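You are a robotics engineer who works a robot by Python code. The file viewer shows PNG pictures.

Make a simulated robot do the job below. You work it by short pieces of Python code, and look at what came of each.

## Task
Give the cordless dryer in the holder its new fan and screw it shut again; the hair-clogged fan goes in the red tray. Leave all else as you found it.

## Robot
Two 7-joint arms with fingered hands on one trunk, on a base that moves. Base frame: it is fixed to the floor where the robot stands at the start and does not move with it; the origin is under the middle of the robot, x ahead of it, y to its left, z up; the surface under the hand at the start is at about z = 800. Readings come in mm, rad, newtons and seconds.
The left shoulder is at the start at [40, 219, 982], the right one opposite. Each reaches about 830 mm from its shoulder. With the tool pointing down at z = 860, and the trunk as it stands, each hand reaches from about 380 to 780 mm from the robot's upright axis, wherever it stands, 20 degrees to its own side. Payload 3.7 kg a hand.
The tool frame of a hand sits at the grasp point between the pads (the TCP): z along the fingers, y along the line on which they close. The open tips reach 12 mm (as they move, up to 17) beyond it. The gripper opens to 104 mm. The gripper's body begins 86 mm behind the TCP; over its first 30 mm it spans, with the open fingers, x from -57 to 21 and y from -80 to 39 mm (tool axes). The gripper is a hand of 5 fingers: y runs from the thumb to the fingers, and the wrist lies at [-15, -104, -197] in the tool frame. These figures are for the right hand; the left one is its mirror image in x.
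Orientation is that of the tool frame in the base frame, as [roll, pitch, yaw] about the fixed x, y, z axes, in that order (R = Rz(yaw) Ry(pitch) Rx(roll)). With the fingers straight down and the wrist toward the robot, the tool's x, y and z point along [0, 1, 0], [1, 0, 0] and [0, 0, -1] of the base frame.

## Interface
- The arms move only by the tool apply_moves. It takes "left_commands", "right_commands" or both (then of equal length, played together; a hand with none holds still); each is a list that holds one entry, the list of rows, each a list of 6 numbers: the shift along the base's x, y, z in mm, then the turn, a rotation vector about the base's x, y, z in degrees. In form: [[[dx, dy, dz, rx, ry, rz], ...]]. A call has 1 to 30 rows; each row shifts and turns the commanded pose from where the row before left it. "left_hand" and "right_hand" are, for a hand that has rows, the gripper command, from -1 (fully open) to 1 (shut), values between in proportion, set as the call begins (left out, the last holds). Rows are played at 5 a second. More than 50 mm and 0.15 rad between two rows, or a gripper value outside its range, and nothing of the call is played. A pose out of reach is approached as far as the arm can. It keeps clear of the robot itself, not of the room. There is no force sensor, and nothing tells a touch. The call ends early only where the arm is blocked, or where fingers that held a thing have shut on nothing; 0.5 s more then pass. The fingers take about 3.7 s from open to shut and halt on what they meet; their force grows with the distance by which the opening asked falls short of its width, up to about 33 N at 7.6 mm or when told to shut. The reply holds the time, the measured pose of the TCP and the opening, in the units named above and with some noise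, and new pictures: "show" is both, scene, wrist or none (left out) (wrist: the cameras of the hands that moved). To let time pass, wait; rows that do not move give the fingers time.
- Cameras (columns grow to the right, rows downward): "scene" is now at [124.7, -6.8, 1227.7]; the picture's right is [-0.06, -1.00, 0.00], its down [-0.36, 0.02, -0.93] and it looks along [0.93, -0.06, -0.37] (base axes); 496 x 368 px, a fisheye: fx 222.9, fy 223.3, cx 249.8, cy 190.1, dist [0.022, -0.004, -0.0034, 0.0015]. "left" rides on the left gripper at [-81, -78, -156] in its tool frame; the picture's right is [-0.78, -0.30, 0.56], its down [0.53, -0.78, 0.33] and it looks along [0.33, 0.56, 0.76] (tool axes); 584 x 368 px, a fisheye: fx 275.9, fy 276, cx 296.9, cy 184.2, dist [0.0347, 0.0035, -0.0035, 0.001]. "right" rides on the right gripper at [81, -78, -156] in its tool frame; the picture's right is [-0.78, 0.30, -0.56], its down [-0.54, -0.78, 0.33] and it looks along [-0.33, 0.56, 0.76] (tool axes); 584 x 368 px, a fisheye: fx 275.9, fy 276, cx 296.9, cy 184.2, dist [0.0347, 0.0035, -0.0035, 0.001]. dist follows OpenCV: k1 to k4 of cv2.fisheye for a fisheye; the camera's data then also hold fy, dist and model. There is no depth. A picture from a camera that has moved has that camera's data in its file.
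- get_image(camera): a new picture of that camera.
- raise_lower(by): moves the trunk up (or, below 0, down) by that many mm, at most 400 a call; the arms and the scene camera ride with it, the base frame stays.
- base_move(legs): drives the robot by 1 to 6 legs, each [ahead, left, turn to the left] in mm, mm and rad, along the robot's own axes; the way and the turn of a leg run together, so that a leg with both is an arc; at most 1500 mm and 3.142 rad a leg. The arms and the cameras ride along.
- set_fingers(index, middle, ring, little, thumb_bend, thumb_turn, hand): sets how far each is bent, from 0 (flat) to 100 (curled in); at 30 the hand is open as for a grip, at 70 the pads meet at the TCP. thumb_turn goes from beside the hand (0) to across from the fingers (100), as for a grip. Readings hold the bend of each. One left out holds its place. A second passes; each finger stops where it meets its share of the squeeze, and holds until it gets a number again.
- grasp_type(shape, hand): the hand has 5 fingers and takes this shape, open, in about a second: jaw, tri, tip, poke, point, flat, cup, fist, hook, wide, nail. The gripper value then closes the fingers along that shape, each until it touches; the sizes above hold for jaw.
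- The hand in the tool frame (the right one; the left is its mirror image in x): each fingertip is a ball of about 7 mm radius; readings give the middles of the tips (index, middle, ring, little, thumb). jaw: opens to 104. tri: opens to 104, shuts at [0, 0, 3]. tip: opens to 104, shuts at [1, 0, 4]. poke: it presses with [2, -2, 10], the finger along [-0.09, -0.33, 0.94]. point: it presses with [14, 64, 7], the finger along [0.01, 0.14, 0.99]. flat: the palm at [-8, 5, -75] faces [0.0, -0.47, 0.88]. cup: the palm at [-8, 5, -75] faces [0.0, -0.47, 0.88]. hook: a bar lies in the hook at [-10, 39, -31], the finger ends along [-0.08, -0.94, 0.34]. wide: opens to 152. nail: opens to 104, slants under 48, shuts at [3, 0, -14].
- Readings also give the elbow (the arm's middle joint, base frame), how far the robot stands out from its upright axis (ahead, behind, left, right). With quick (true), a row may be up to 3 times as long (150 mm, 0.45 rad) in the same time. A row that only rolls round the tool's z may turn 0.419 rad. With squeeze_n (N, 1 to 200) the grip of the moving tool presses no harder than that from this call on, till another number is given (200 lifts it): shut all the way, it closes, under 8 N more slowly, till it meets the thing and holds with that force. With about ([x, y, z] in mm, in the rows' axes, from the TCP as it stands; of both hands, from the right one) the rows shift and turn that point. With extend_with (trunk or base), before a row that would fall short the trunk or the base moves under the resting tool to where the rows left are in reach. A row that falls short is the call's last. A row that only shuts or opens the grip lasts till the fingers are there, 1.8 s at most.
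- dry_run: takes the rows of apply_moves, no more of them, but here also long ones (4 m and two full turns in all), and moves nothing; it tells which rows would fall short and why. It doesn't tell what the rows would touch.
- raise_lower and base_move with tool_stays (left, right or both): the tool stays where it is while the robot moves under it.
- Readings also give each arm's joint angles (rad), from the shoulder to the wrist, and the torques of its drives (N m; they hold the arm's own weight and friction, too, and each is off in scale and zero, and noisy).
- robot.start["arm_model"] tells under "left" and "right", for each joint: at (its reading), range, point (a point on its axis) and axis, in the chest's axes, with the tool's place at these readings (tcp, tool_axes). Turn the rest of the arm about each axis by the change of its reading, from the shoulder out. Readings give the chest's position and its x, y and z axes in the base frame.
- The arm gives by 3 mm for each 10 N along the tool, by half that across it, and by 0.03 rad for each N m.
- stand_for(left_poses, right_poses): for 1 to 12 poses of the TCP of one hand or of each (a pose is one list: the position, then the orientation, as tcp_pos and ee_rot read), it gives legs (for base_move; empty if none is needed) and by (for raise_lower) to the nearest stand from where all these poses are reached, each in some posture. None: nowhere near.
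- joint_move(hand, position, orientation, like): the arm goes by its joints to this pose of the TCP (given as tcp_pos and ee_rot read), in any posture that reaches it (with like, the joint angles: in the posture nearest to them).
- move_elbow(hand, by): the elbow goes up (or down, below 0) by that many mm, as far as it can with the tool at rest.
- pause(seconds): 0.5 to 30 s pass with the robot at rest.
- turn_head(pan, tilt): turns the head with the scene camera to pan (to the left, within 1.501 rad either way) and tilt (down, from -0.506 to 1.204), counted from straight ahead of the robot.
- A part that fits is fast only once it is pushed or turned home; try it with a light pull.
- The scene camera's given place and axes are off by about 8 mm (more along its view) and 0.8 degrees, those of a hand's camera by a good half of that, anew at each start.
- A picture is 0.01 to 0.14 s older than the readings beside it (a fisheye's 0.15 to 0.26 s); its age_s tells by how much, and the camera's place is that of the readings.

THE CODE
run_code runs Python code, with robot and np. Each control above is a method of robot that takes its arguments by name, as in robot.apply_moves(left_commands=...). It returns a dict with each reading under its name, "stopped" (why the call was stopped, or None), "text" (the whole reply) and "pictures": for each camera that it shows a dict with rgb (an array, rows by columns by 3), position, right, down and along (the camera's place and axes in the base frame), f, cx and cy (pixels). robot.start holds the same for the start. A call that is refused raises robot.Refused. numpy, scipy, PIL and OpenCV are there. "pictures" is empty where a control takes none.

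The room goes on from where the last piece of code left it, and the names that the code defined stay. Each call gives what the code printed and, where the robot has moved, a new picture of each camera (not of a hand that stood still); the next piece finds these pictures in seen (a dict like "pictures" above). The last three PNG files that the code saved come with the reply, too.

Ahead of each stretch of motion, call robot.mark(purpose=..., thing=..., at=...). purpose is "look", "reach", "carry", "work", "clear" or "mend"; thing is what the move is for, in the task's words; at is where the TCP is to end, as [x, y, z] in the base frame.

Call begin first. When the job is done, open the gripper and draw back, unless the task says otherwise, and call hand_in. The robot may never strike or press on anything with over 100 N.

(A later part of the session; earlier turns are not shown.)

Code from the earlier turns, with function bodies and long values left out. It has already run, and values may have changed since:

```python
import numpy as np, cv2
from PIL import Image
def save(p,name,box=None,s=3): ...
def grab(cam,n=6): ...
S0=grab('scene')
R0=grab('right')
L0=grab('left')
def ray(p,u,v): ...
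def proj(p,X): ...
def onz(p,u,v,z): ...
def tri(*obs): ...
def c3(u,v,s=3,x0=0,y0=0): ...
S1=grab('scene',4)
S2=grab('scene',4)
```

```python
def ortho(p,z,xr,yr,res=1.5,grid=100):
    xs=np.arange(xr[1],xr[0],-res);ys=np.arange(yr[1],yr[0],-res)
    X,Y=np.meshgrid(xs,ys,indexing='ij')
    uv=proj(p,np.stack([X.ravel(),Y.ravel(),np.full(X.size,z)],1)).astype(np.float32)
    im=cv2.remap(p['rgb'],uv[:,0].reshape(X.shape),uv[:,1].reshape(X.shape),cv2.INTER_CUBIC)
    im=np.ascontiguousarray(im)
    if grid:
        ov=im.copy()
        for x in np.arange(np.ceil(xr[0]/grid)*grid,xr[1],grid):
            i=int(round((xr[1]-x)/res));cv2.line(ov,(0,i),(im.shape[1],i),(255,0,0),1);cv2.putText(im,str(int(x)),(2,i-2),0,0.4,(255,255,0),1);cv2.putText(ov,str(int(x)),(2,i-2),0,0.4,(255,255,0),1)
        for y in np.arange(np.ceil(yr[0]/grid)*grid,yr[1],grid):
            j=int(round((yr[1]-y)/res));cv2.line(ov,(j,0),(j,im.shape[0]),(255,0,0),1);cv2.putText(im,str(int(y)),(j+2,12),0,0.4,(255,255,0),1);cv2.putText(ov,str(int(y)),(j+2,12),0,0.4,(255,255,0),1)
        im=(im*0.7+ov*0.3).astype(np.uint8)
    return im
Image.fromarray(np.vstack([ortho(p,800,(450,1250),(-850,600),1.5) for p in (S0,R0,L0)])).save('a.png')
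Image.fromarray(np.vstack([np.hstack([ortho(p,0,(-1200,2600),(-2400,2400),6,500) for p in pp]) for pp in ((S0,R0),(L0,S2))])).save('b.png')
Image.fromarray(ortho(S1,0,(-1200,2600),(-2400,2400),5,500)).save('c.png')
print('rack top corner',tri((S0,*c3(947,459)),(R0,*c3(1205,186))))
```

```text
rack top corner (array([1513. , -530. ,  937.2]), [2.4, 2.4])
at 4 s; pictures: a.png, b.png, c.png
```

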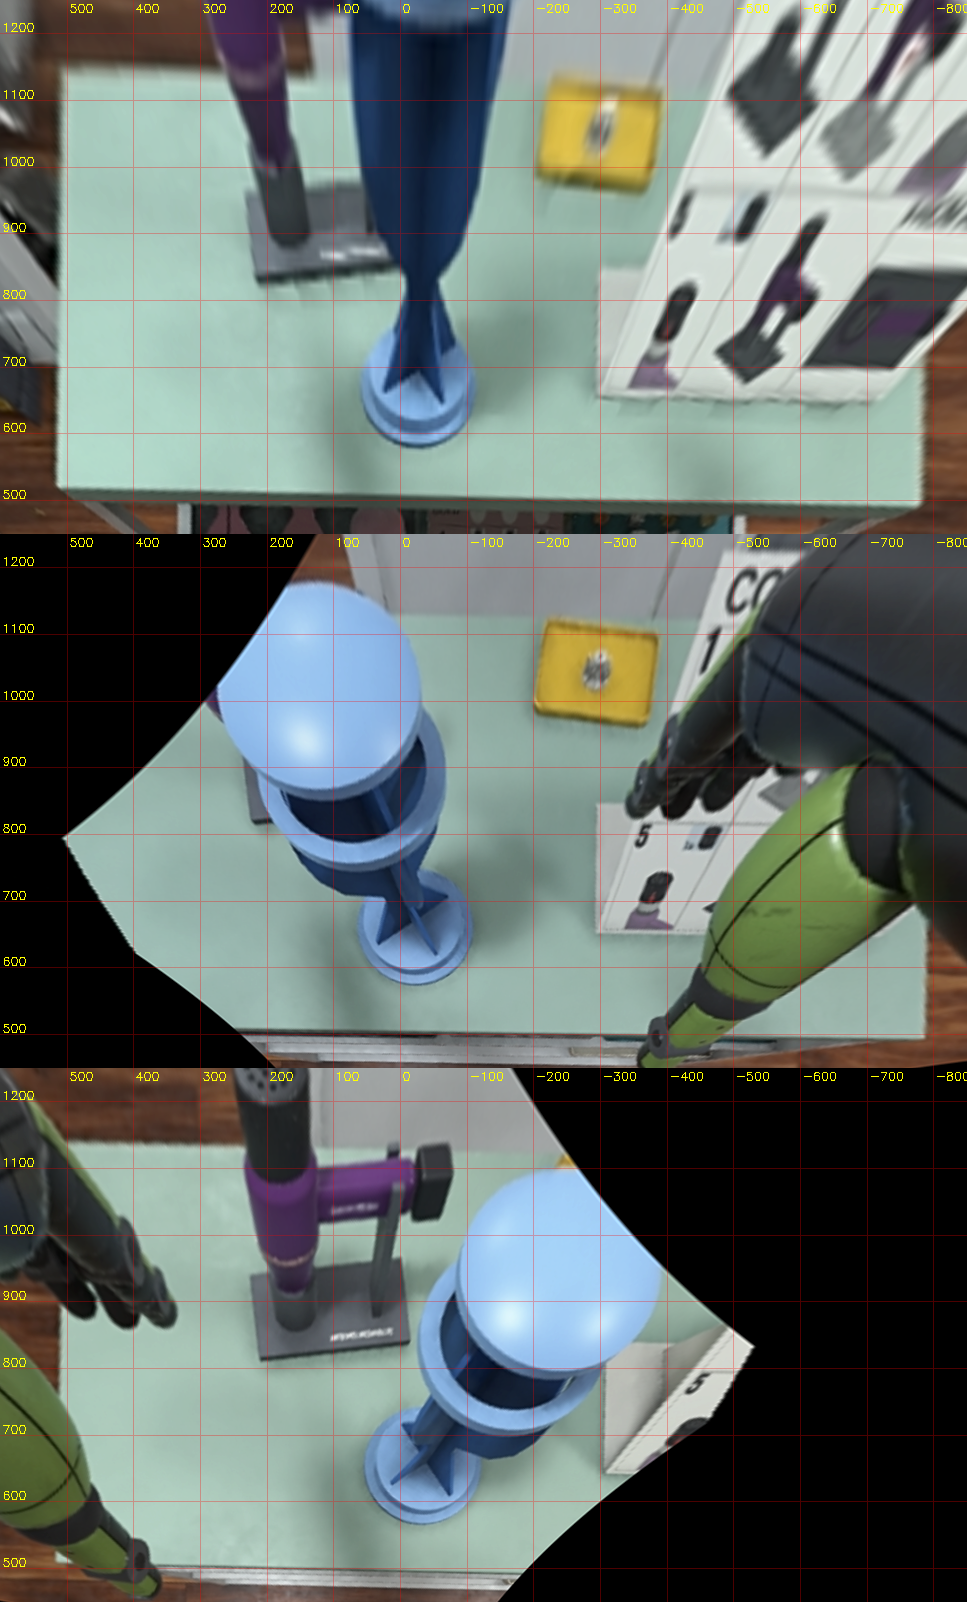

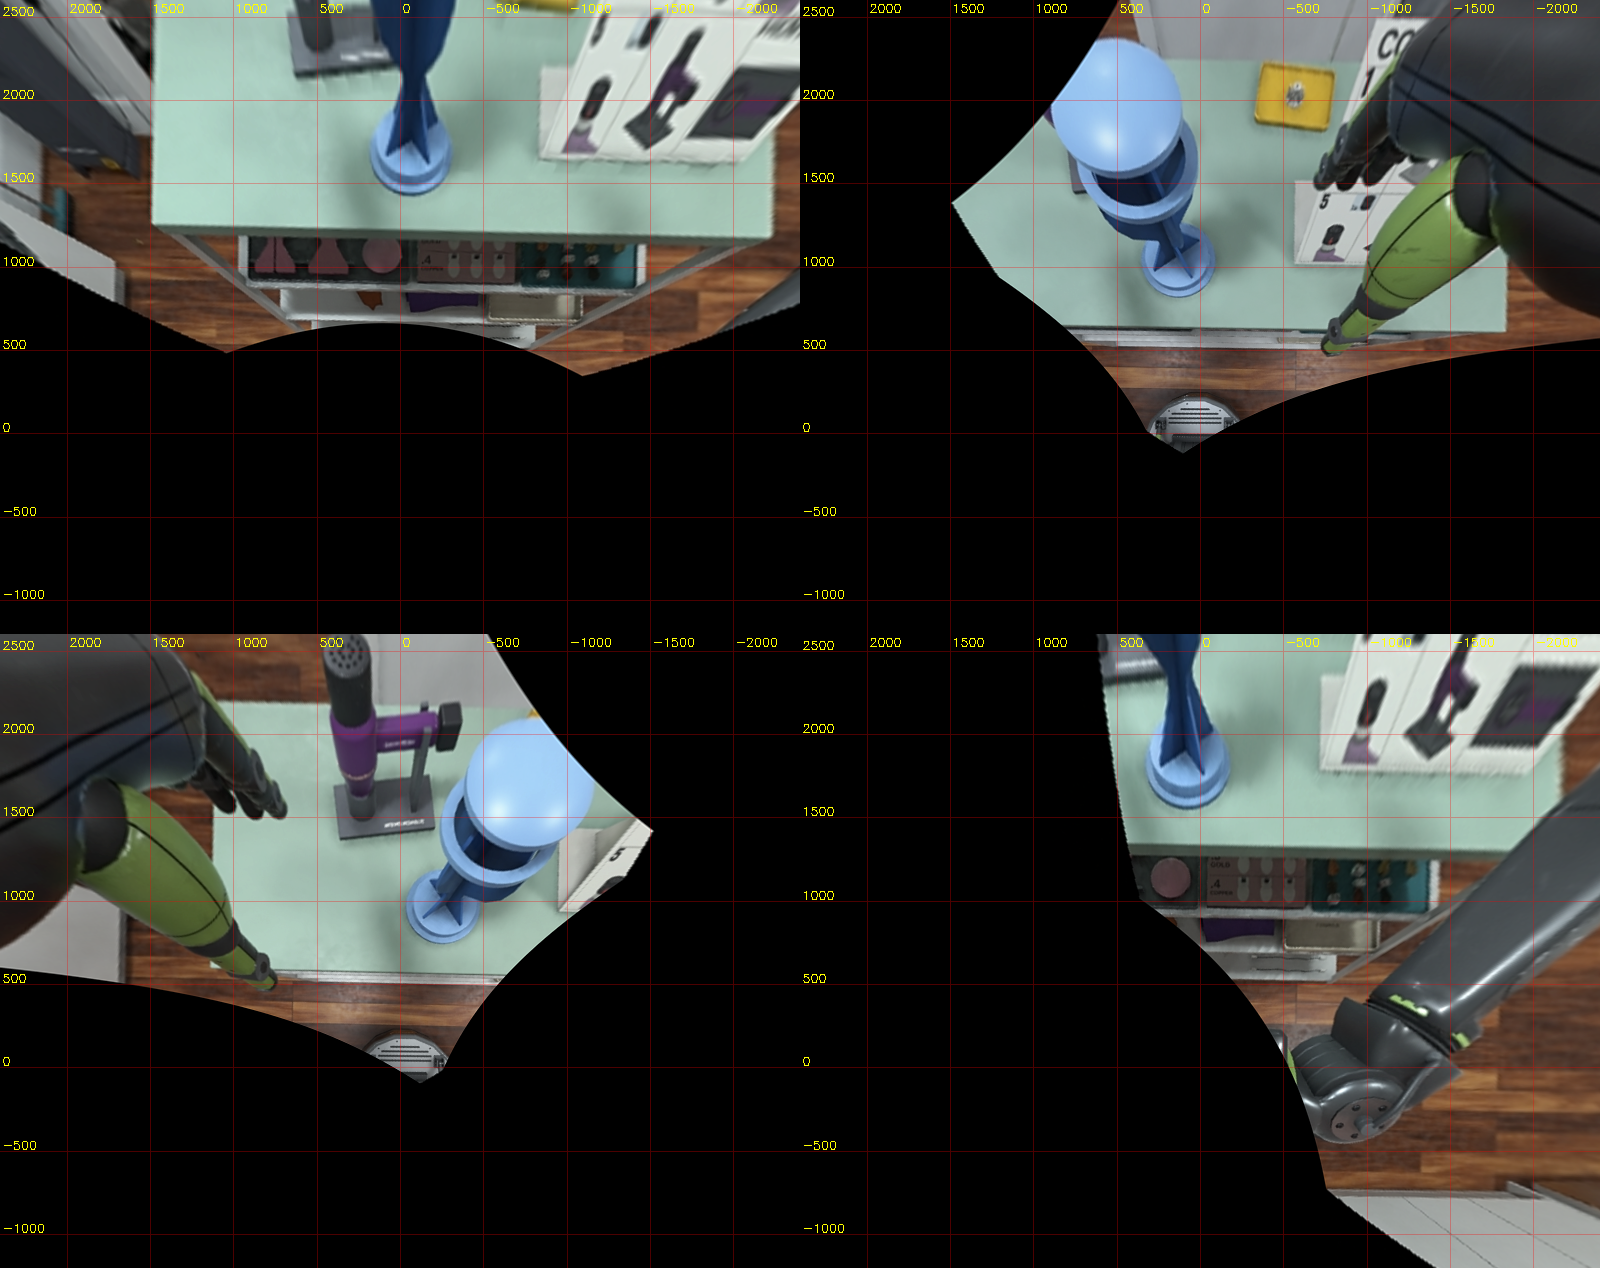

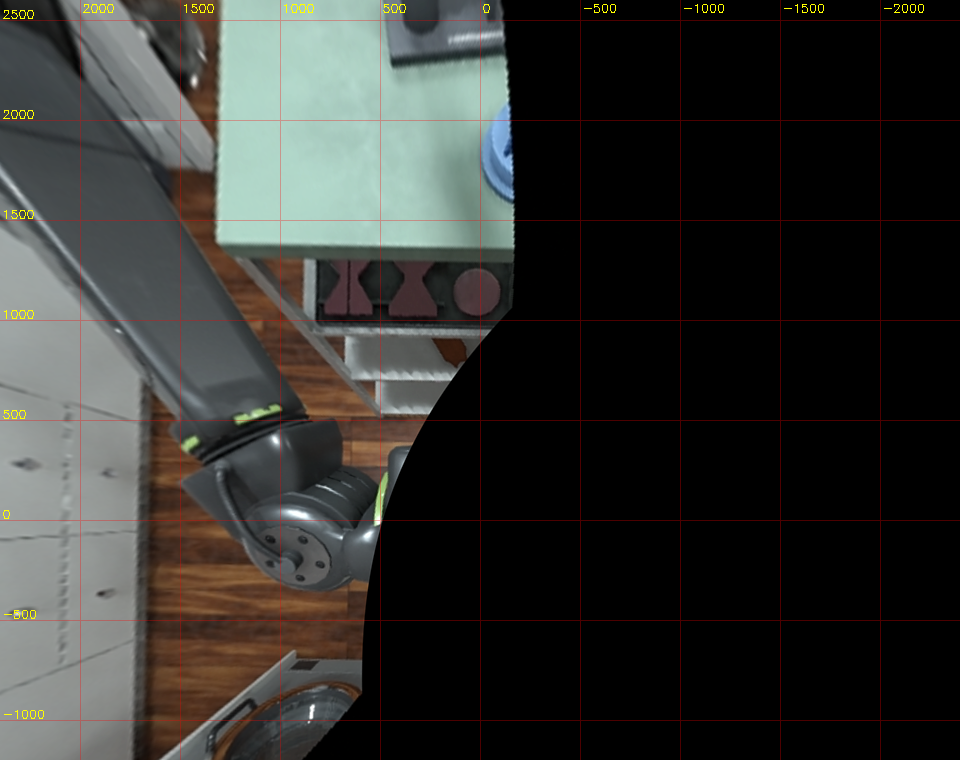

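```python
a=R0['rgb'][285:368,0:130];b=L0['rgb'][285:368,454:584]
save(np.hstack([a,b]),'a.png',None,7)
ims=[]
for z in (150,200,250,300):
    ims.append(np.hstack([ortho(p,z,(50,350),(-300,300),1,100) for p in (R0,L0)]))
Image.fromarray(np.vstack(ims)).save('b.png')
```

```text
at 4 s; pictures: a.png, b.png
```

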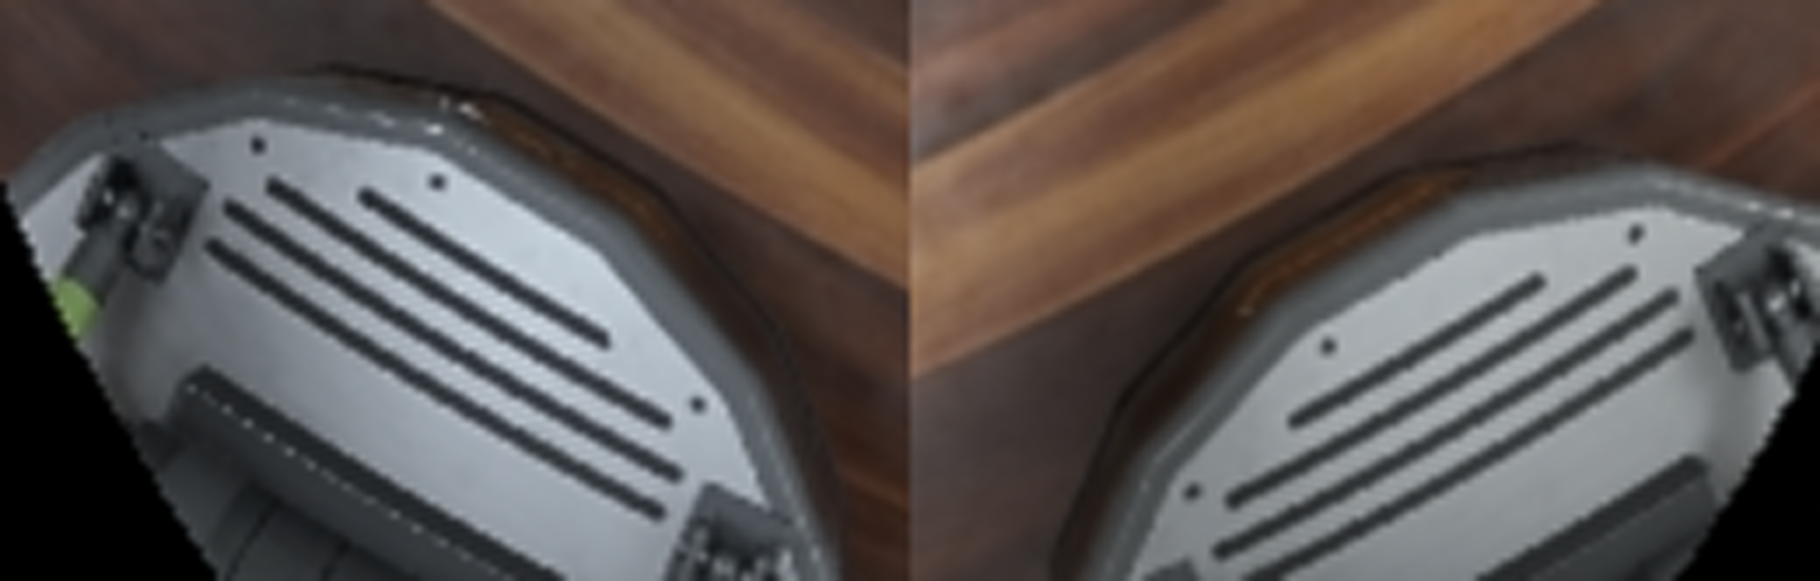

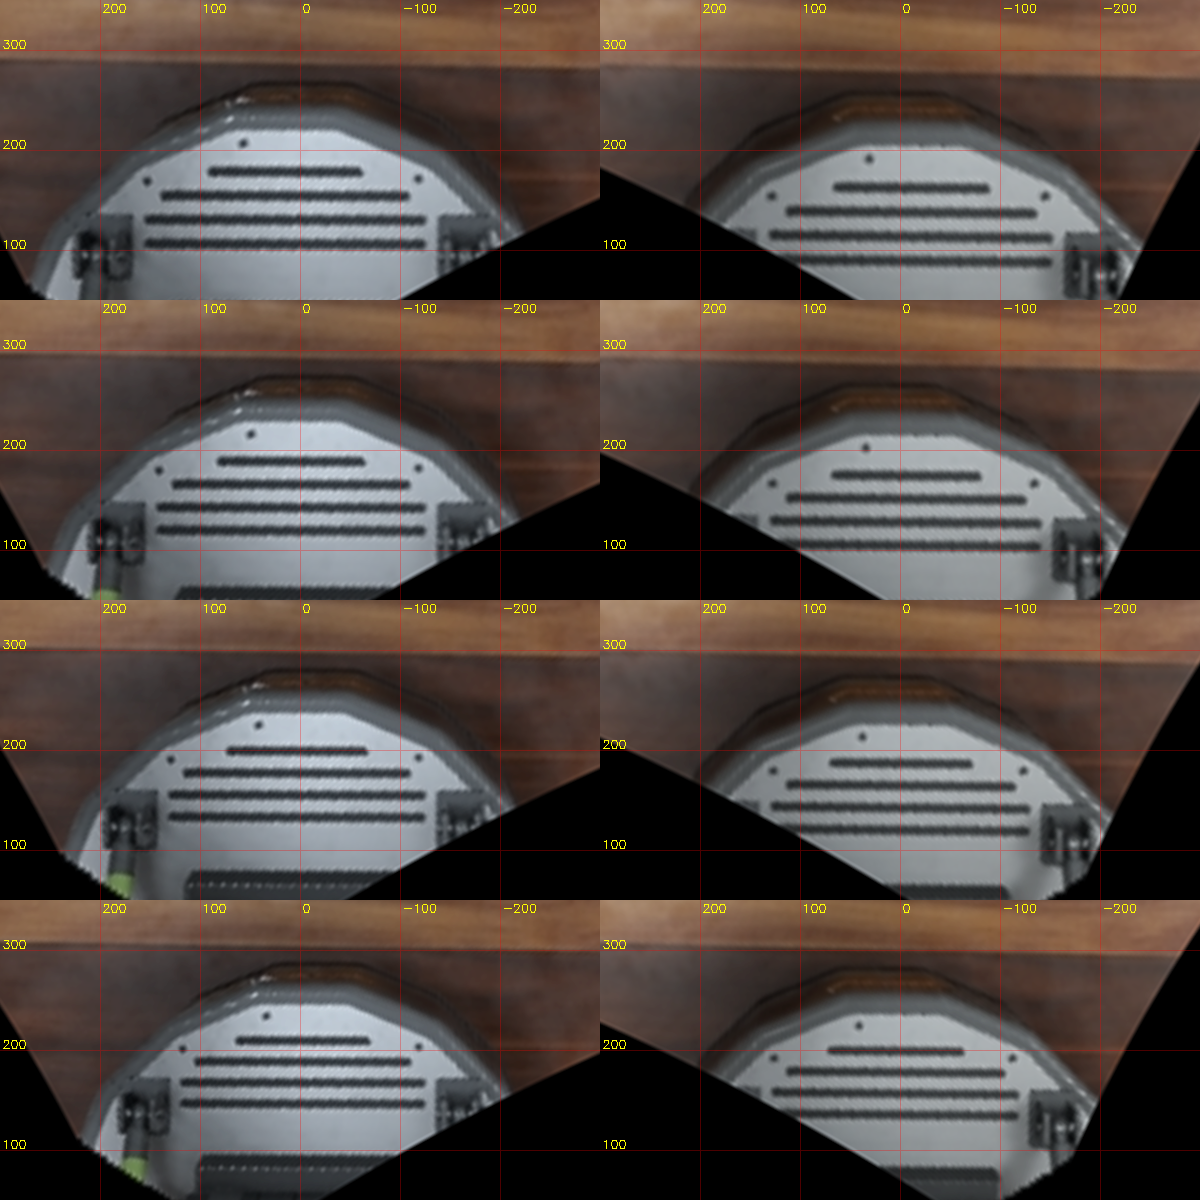

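```python
from scipy.spatial.transform import Rotation as Rot
from scipy.optimize import least_squares
AM=robot.start['arm_model']
def rod(a,t):
    K=np.array([[0,-a[2],a[1]],[a[2],0,-a[0]],[-a[1],a[0],0]]);return np.eye(3)+np.sin(t)*K+(1-np.cos(t))*K@K
AMn={h:dict(at=np.array(AM[h]['at']),pt=np.array(AM[h]['point']),ax=np.array(AM[h]['axis'])/np.linalg.norm(AM[h]['axis'],axis=1)[:,None],tcp=np.array(AM[h]['tcp']),R=np.array(AM[h]['tool_axes']).T,rng=np.array(AM[h]['range'])) for h in AM}
def fk(h,q):
    m=AMn[h];R=np.eye(3);t=np.zeros(3);pts=[];axs=[]
    for i in range(7):
        pts.append(R@m['pt'][i]+t);axs.append(R@m['ax'][i])
        Ri=rod(m['ax'][i],q[i]-m['at'][i]);t=R@(m['pt'][i]-Ri@m['pt'][i])+t;R=R@Ri
    return R@m['tcp']+t,R@m['R'],np.array(pts),np.array(axs)
def ik(h,p,R,q0,it=80,marg=0.05):
    q=np.array(q0,float);rg=AMn[h]['rng']
    for i in range(it):
        pp,RR,pts,axs=fk(h,q)
        e=np.r_[(p-pp)/300,Rot.from_matrix(R@RR.T).as_rotvec()]
        if np.linalg.norm(e)<1e-3:break
        J=np.vstack([np.cross(axs,pp-pts).T/300,axs.T]);w=np.ones(7)
        for k in range(3):
            Jw=J*w;dq=w*(Jw.T@np.linalg.solve(Jw@Jw.T+0.003*np.eye(6),e))
            bad=((q<=rg[:,0]+marg+1e-6)&(dq<0))|((q>=rg[:,1]-marg-1e-6)&(dq>0))
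            if not bad.any():break
            w[bad]=0
        dq*=min(1,0.3/np.abs(dq).max());q=np.clip(q+dq,rg[:,0]+marg,rg[:,1]-marg)
    return q,np.linalg.norm(e)
Rd=np.array([[0,1,0],[1,0,0],[0,0,-1.]]).T
def Rz(d):return rod(np.array([0,0,1.]),np.radians(d))
def Rtool(psi,tilt=0,side=0):
    # psi: heading of tool y (deg); tilt>0 leans the finger tips toward tool y
    return Rz(psi)@rod(np.array([0,1.,0]),-np.radians(tilt))@rod(np.array([1.,0,0]),np.radians(side))@Rd
def chest(st,p,R):
    B=Rz(np.degrees(st[2]));return B.T@(np.array(p,float)-[st[0],st[1],st[3]]),B.T@R
def yawrange(h,st,p,tilt=0):
    out=[]
    for sg in (1,-1):
        q=AMn[h]['at'].copy()
        for a in range(0,181,10):
            psi=np.degrees(st[2])+sg*a
            q2,e=ik(h,*chest(st,p,Rtool(psi,tilt)),q)
            if e<2e-3: out.append(round(psi));q=q2
    return sorted(set(out))
q=AMn['left']['at'].copy()
for e in (0.035,0.1,0.2,0.3,0.5):
    q[3]=e;P_=fk('left',q)[2];print(e,np.linalg.norm(P_[5]-P_[1]))
for st in [(210,0,0,1230),(210,-50,0,1180),(210,-100,0.4,1200),(210,100,0,1200)]:
    print(st)
    print(' L cap',yawrange('left',st,(875,154,1025)))
    print(' R shaft',yawrange('right',st,(875,154,1005)))
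    for t in (0,15,30): print(' R fan',t,yawrange('right',st,(1030,-289,820),t))
print(robot.stand_for(right_poses=[[1030,-289,820,np.pi,0,np.pi/2]])['text'])
print(robot.stand_for(left_poses=[[875,154,1025,np.pi,0,np.pi/2]])['text'])
```

```text
0.035 610.6989522574455
0.1 611.329923892432
0.2 611.0418671356236
0.3 609.2289488303576
0.5 601.050558877159
(210, 0, 0, 1230)
 L cap [-70, -60, -50, -40, -30, -20, -10, 0, 10, 20, 30, 40, 50, 60, 70]
 R shaft []
 R fan 0 []
 R fan 15 []
 R fan 30 []
(210, -50, 0, 1180)
 L cap [-60, -50, -40, -30, -20, -10, 0, 10, 20, 30, 40, 50, 60, 70, 80]
 R shaft []
code8:26: RuntimeWarning: divide by zero encountered in scalar divide
  dq*=min(1,0.3/np.abs(dq).max());q=np.clip(q+dq,rg[:,0]+marg,rg[:,1]-marg)
 R fan 0 []
 R fan 15 []
 R fan 30 []
(210, -100, 0.4, 1200)
 L cap [13]
 R shaft [3, 13, 23, 33, 43]
 R fan 0 []
 R fan 15 [-27, -17, -7, 3]
 R fan 30 [13, 23]
(210, 100, 0, 1200)
 L cap [-70, -60, -50, -40, -30, -20, -10, 0, 10, 20, 30, 40, 50]
 R shaft [-20, -10, 0, 10, 20, 30]
 R fan 0 []
 R fan 15 []
 R fan 30 []
legs: [[225.0, -225.0, 0.0], [0.0, 0.0, 1.047]]
by: 0.0
legs: [[225.0, 0.0, 0.0], [0.0, 0.0, -0.262]]
by: 100.0
at 4 s; pictures: scene
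```

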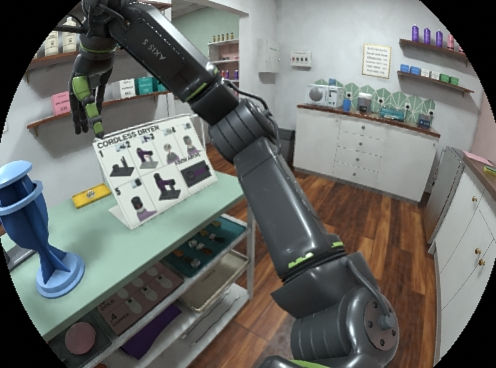

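```python
def moved(p,st,dz):
    B=Rz(np.degrees(st[2]));q=dict(p)
    q['position']=B@p['position']+[st[0],st[1],dz]
    for k in('right','down','along'):q[k]=B@p[k]
    return q
im=cv2.resize(R0['rgb'],None,fx=2,fy=2)
for st,col in [((215,0,0),(255,0,0)),((215,0,-0.26),(0,255,255)),((215,0,-0.5),(255,255,0)),((215,100,-0.5),(255,0,255))]:
    q=moved(R0,st,220)
    uv=proj(q,[[860,-400,800],[1120,-400,800],[1120,-780,800],[860,-780,800]])*2
    cv2.polylines(im,[uv.astype(np.int32)],True,col,1)
Image.fromarray(im).save('a.png')
import warnings;warnings.filterwarnings('ignore')
for st in [(215,0,-0.26,1230),(215,0,-0.26,1180),(215,0,-0.26,1120),(215,0,-0.5,1230),(215,0,-0.5,1180),(215,0,-0.5,1120)]:
    y=yawrange('left',st,(875,154,1025));print(st,y[0],y[-1],len(y))
    y=yawrange('left',st,(800,330,850));print('   setdown',y[:1],y[-1:],len(y))
```

```text
(215, 0, -0.26, 1230) -105 105 22
   setdown [-105] [145] 26
(215, 0, -0.26, 1180) -105 105 22
   setdown [-115] [165] 29
(215, 0, -0.26, 1120) -95 105 21
   setdown [-135] [165] 31
(215, 0, -0.5, 1230) -139 131 28
   setdown [-159] [151] 32
(215, 0, -0.5, 1180) -129 121 26
   setdown [-169] [141] 32
(215, 0, -0.5, 1120) -119 111 24
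   setdown [-179] [141] 33
at 4 s; pictures: a.png
```

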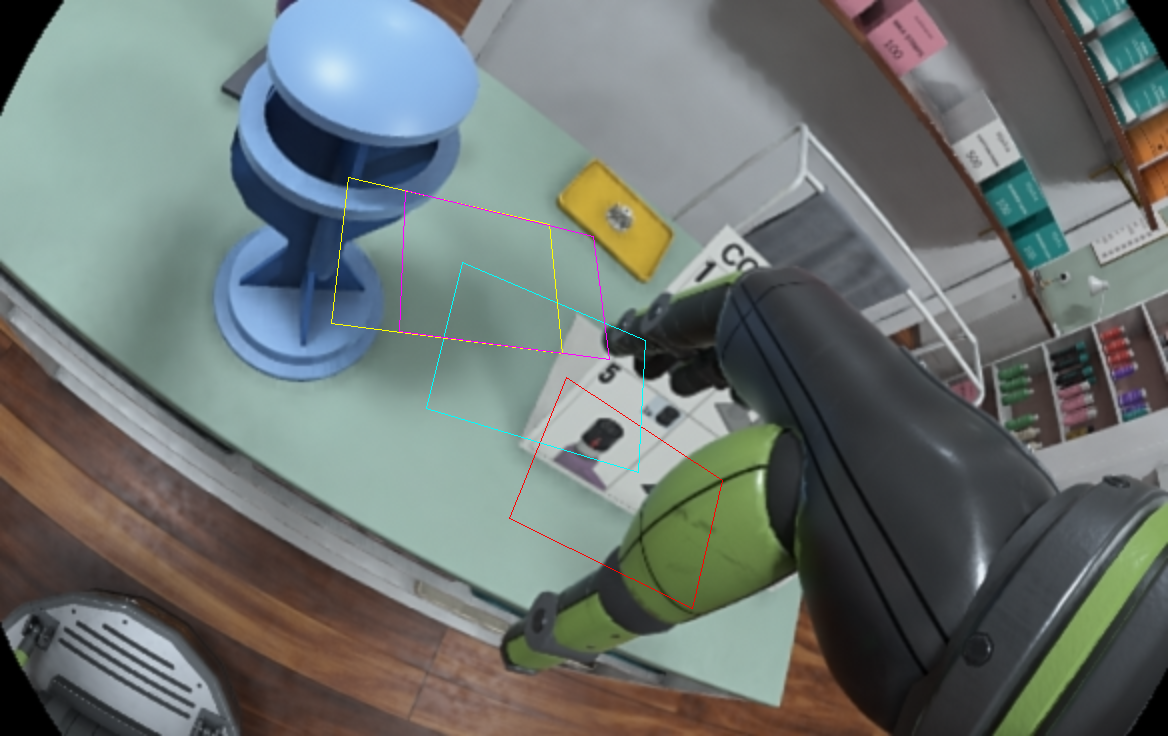

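```python
def arc(dx,dy,th):
    k=1 if abs(th)<1e-6 else (th/2)/np.sin(th/2)
    v=k*Rz(-np.degrees(th)/2)@np.array([dx,dy,0.]);return [float(v[0]),float(v[1]),float(th)]
robot.mark(purpose="reach",thing="dryer's cap",at=[765,0,1384])
r=robot.turn_head(pan=0.45,tilt=0.7)
r=robot.raise_lower(by=220);print(r['text'])
S3=grab('scene',4);L3=grab('left',4);R3=grab('right',4);r3=r
r=robot.base_move(legs=[arc(203,0,-0.35)]);print(r['text'])
S4=grab('scene',4);L4=grab('left',4);R4=grab('right',4);r4=r
save(S4,'a.png',None,3);save(R4,'b.png',None,3);save(L4,'c.png',None,3)
```

```text
time_s: 9.5
left_tcp_pos: [526.9, 191.7, 1383.2]
left_ee_rot: [-3.141, 0.0, 1.572]
left_width: 103.6
left_shape: jaw
left_bend: [30.0, 30.0, 30.0, 30.0, 30.0, 97.0]
left_fingertips: [[-6.1, 58.7, 3.3], [10.6, 58.9, 3.7], [28.7, 60.9, 0.2], [43.5, 57.5, -19.2], [0.0, -60.0, 2.2]]
left_joint angles: [2.033, 0.415, -0.897, 1.127, 1.126, -2.016, 0.553]
left_joint torques: [16.8, -4.23, 3.13, -0.66, -0.4, 0.74, -0.35]
left_elbow: [298.8, 334.1, 1345.2]
right_tcp_pos: [494.7, -201.0, 1372.8]
right_ee_rot: [-3.14, 0.001, 1.571]
right_width: 103.7
right_shape: jaw
right_bend: [30.0, 30.0, 30.0, 30.0, 30.0, 97.0]
right_fingertips: [[6.4, 57.8, 3.1], [-11.2, 58.3, 3.7], [-28.4, 59.3, 0.4], [-43.2, 56.8, -19.0], [-0.5, -58.9, 1.7]]
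right_joint angles: [2.087, 0.553, -1.04, 1.318, -1.81, 1.983, -2.457]
right_joint torques: [12.87, -1.92, 4.43, -1.19, -0.49, -0.52, -0.17]
right_elbow: [279.2, -372.1, 1344.6]
trunk travel left (down, up): [-439.0, 33.0]
robot x, y, heading: [3.4, -4.5, 0.003]
stands out: [603.0, 315.0, 411.0, 450.0]
chest position: [3.4, -0.3, 1200.8]
chest axes: [[1.0, 0.0, -0.0027], [0.0, 1.0, 0.0001], [0.0027, -0.0001, 1.0]]
head pan, tilt: [0.45, 0.702]
time_s: 11.9
left_tcp_pos: [766.1, -0.4, 1383.3]
left_ee_rot: [-3.138, -0.001, 1.222]
left_width: 103.6
left_shape: jaw
left_bend: [30.0, 30.0, 30.0, 30.0, 30.0, 97.0]
left_fingertips: [[-6.1, 58.7, 3.3], [10.6, 58.9, 3.7], [28.7, 60.9, 0.2], [43.5, 57.5, -19.2], [0.0, -60.0, 2.2]]
left_joint angles: [2.033, 0.412, -0.899, 1.124, 1.124, -2.014, 0.552]
left_joint torques: [16.81, -3.17, 3.56, -0.25, -0.27, 0.65, -0.22]
left_elbow: [599.3, 209.0, 1344.6]
right_tcp_pos: [602.6, -358.2, 1372.3]
right_ee_rot: [-3.135, -0.001, 1.221]
right_width: 103.7
right_shape: jaw
right_bend: [30.0, 30.0, 30.0, 30.0, 30.0, 97.0]
right_fingertips: [[6.4, 57.8, 3.1], [-11.2, 58.3, 3.7], [-28.4, 59.3, 0.4], [-43.2, 56.8, -19.0], [-0.5, -58.9, 1.7]]
right_joint angles: [2.087, 0.552, -1.042, 1.314, -1.812, 1.983, -2.459]
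right_joint torques: [13.36, -0.93, 4.71, -0.67, -0.4, -0.5, -0.1]
right_elbow: [338.7, -443.0, 1349.4]
trunk travel left (down, up): [-438.0, 33.0]
robot x, y, heading: [205.6, 1.9, -0.346]
stands out: [605.0, 314.0, 411.0, 449.0]
chest position: [208.1, -0.6, 1200.5]
chest axes: [[0.9394, -0.3428, -0.0041], [0.3429, 0.9394, 0.0002], [0.0038, -0.0016, 1.0]]
head pan, tilt: [0.45, 0.702]
at 12 s; pictures: scene, right, left, a.png, b.png, c.png
```

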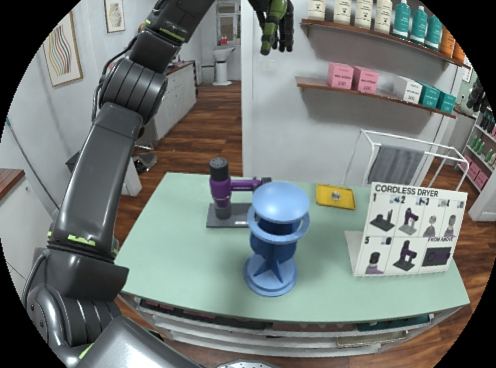

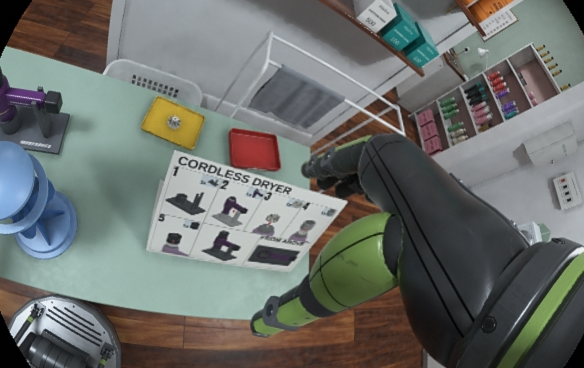

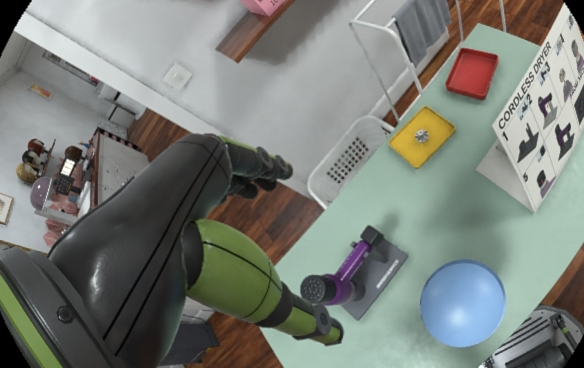

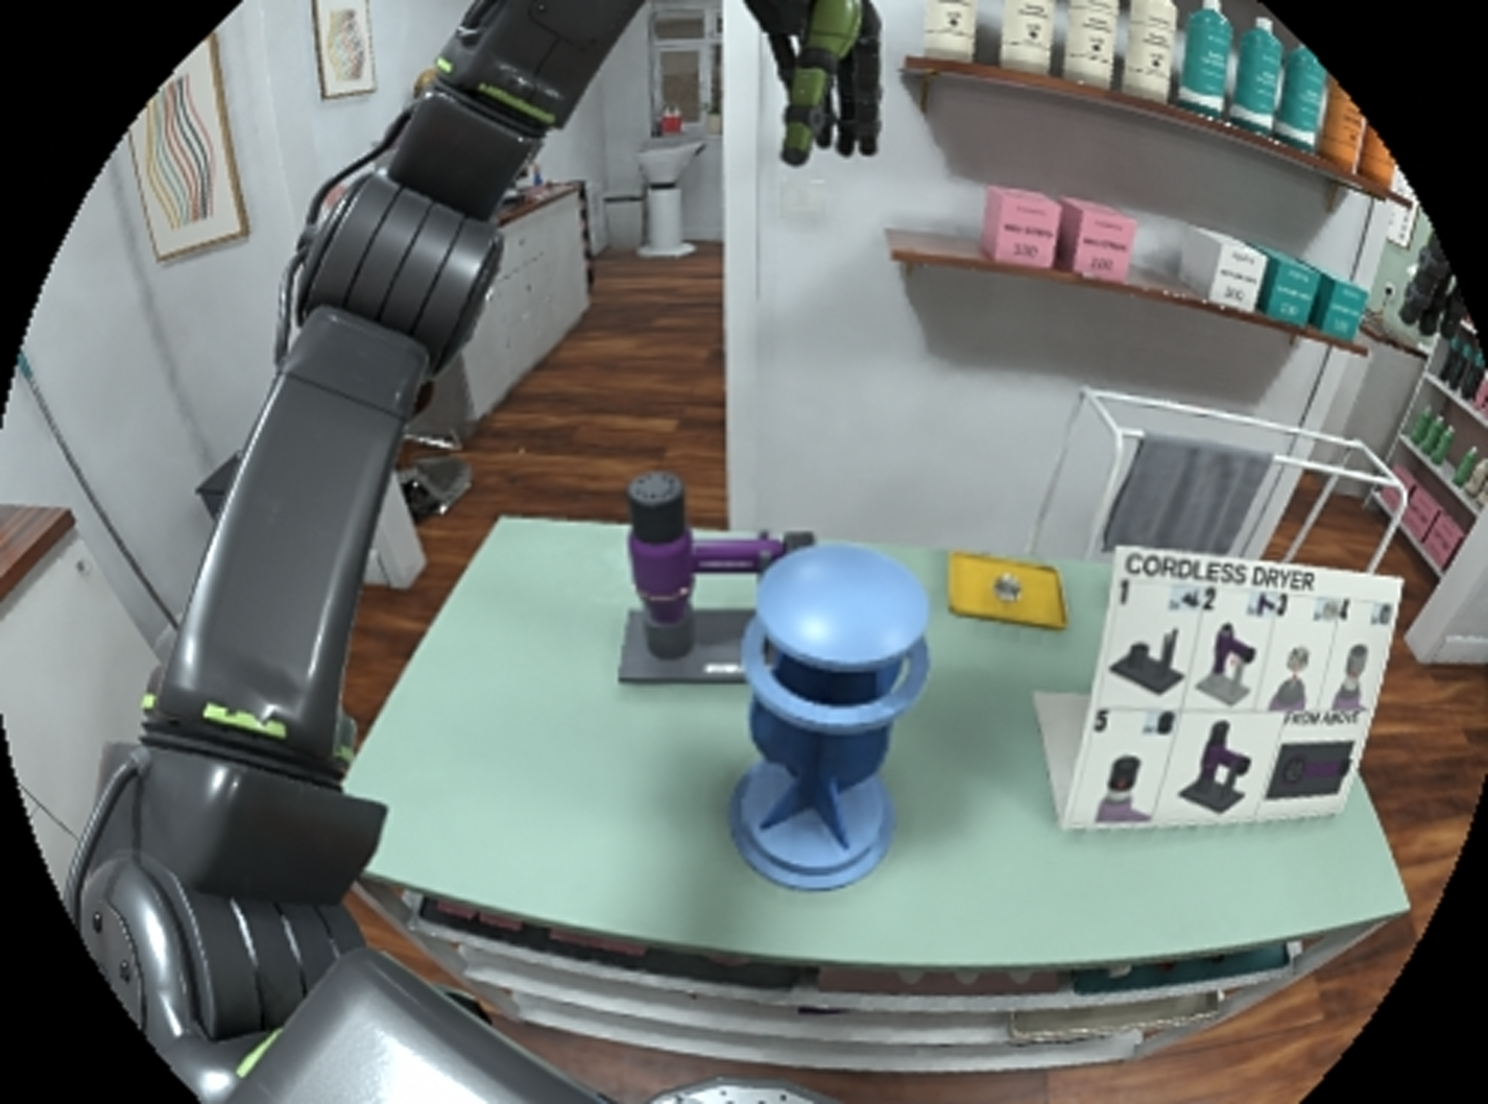

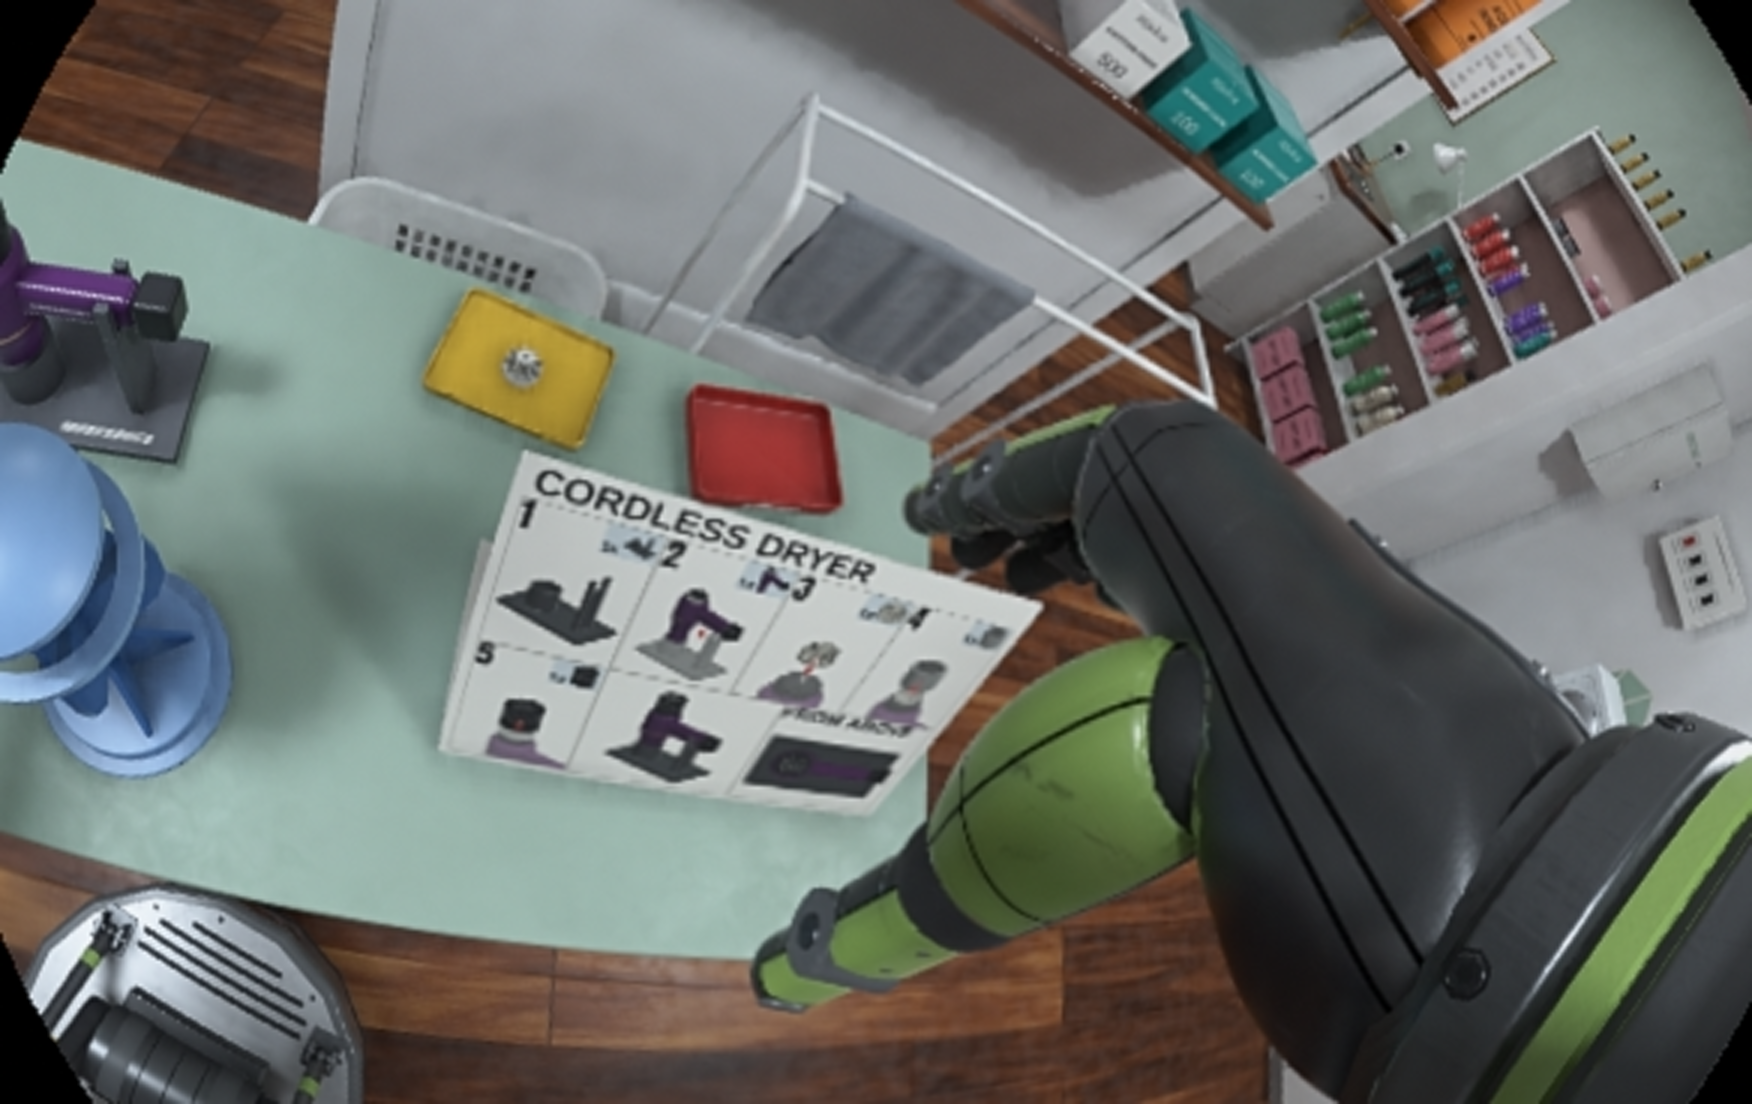

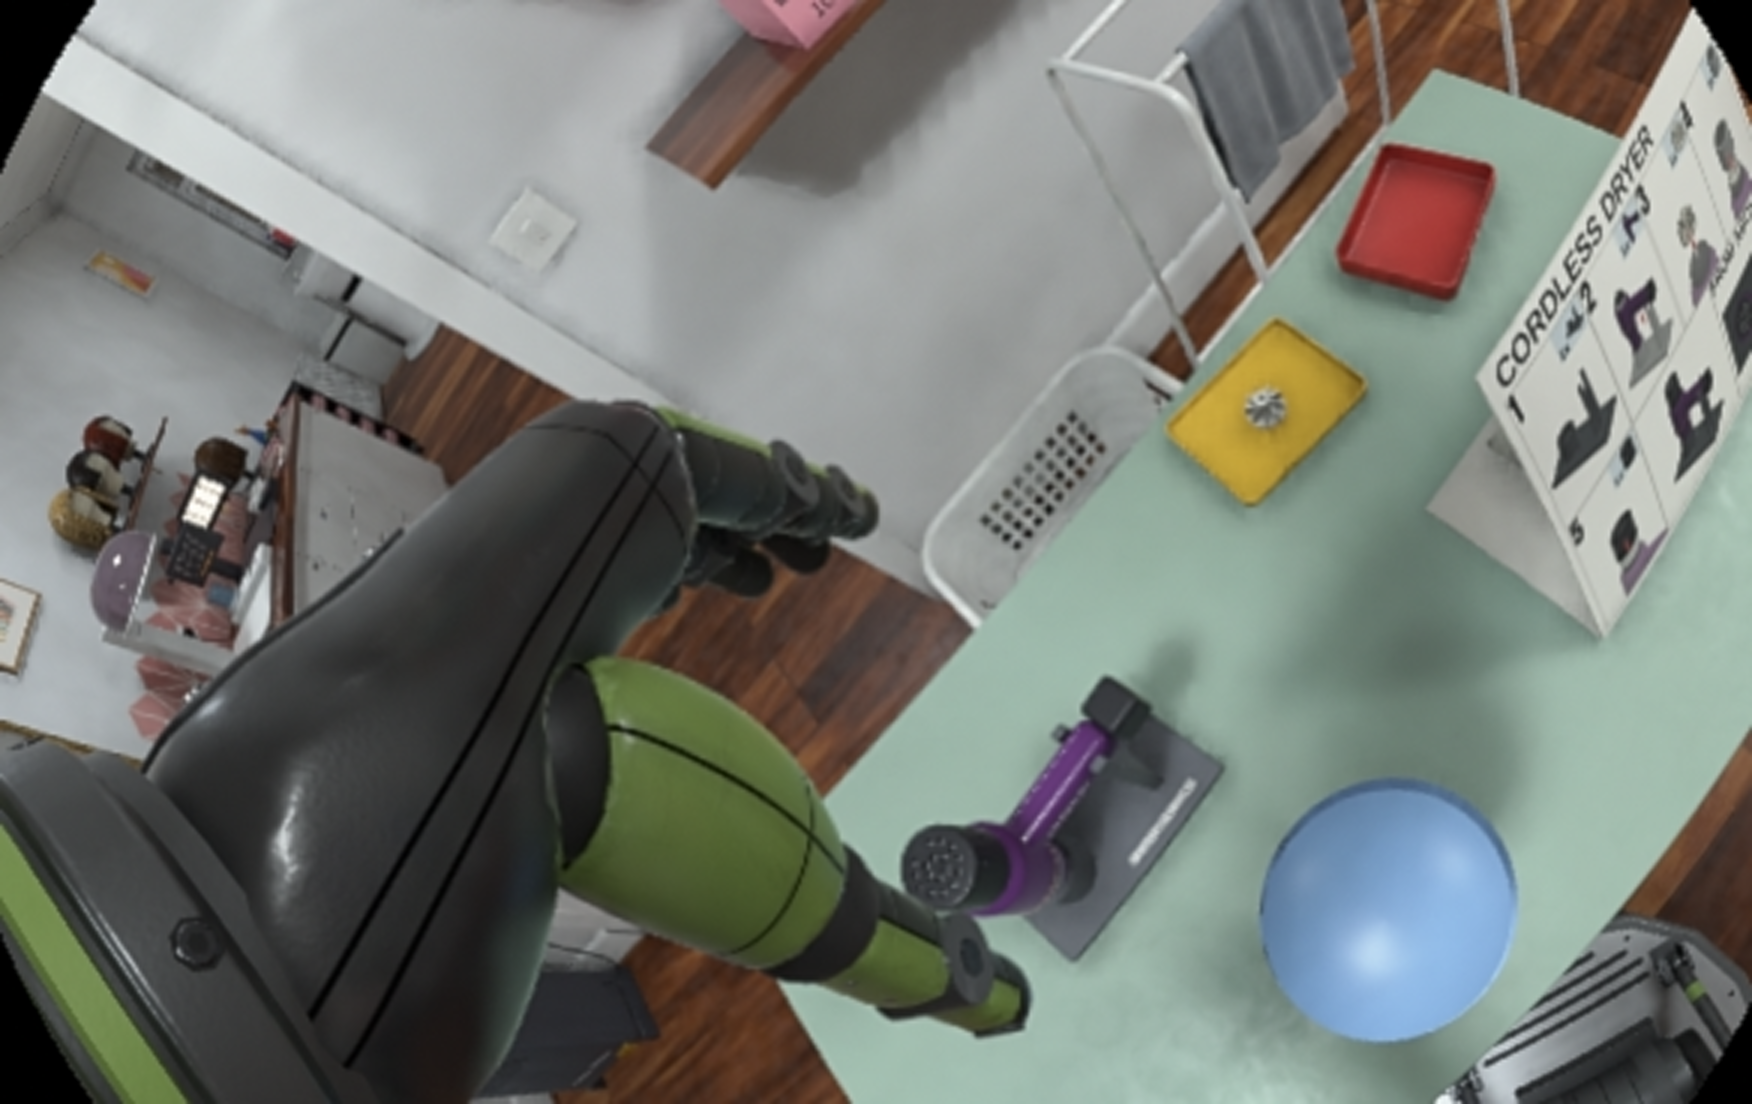

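```python
def view(p,X,size,res=600,up=(0,0,1),interp=cv2.INTER_CUBIC):
    X=np.array(X,float);d=X-p['position'];d/=np.linalg.norm(d);rr=np.cross(d,up);rr/=np.linalg.norm(rr);dn=np.cross(d,rr)
    g=(np.arange(res)-res/2+0.5)*size/res;U,V=np.meshgrid(g,g)
    uv=proj(p,X+U.reshape(-1,1)*rr+V.reshape(-1,1)*dn).astype(np.float32)
    return np.ascontiguousarray(cv2.remap(p['rgb'],uv[:,0].reshape(res,res),uv[:,1].reshape(res,res),interp))
print('cap',tri((S4,*c3(656,488)),(L4,*c3(940,866))),tri((S4,*c3(656,488)),(L4,*c3(940,866)),(L0,*c3(882,188)),(S0,*c3(570,486))))
print('fan',tri((S4,*c3(1008,588)),(L4,*c3(1265,408)),(R4,*c3(521,366))))
print('red',tri((L4,*c3(1417,219)),(R4,*c3(764,446))))
print('cardTL',tri((L4,*c3(1478,378)),(R4,*c3(524,451)),(S4,*c3(1116,546))))
print('cardTR',tri((L4,*c3(1690,12)),(R4,*c3(1043,604)),(S4,*c3(1404,577))))
print('wig',tri((L4,*c3(1388,915)),(S4,*c3(842,605))))
Image.fromarray(np.vstack([np.hstack([view(R4,(760,-610,1000),260),view(S4,(760,-610,1000),260),view(R4,(690,-400,880),260)]),np.hstack([view(p,(1025,-288,818),80) for p in (S4,L4,R4)])])).save('a.png')
Image.fromarray(np.hstack([view(p,(875,154,1010),160) for p in (S4,L4,L0)])).save('b.png')
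Image.fromarray(np.vstack([ortho(p,810,(450,1250),(-850,600),1.3) for p in (L4,R4)])).save('c.png')
```

```text
cap (array([ 870.6,  154.7, 1046.6]), [1.5, 1.5]) (array([ 871.2,  154.2, 1045.8]), [0.8, 2.2, 1.2, 1.1])
fan (array([1015.4, -287.5,  823.1]), [2.8, 2.2, 4.0])
red (array([ 987.3, -534.3,  861.3]), [3.2, 3.2])
cardTL (array([ 794.2, -291.5, 1072. ]), [4.0, 4.5, 3.2])
cardTR (array([ 790.4, -704.5, 1067.4]), [5.8, 5.3, 3.5])
wig (array([ 651.7,  -26.5, 1106.5]), [0.5, 0.5])
at 12 s; pictures: a.png, b.png, c.png
```

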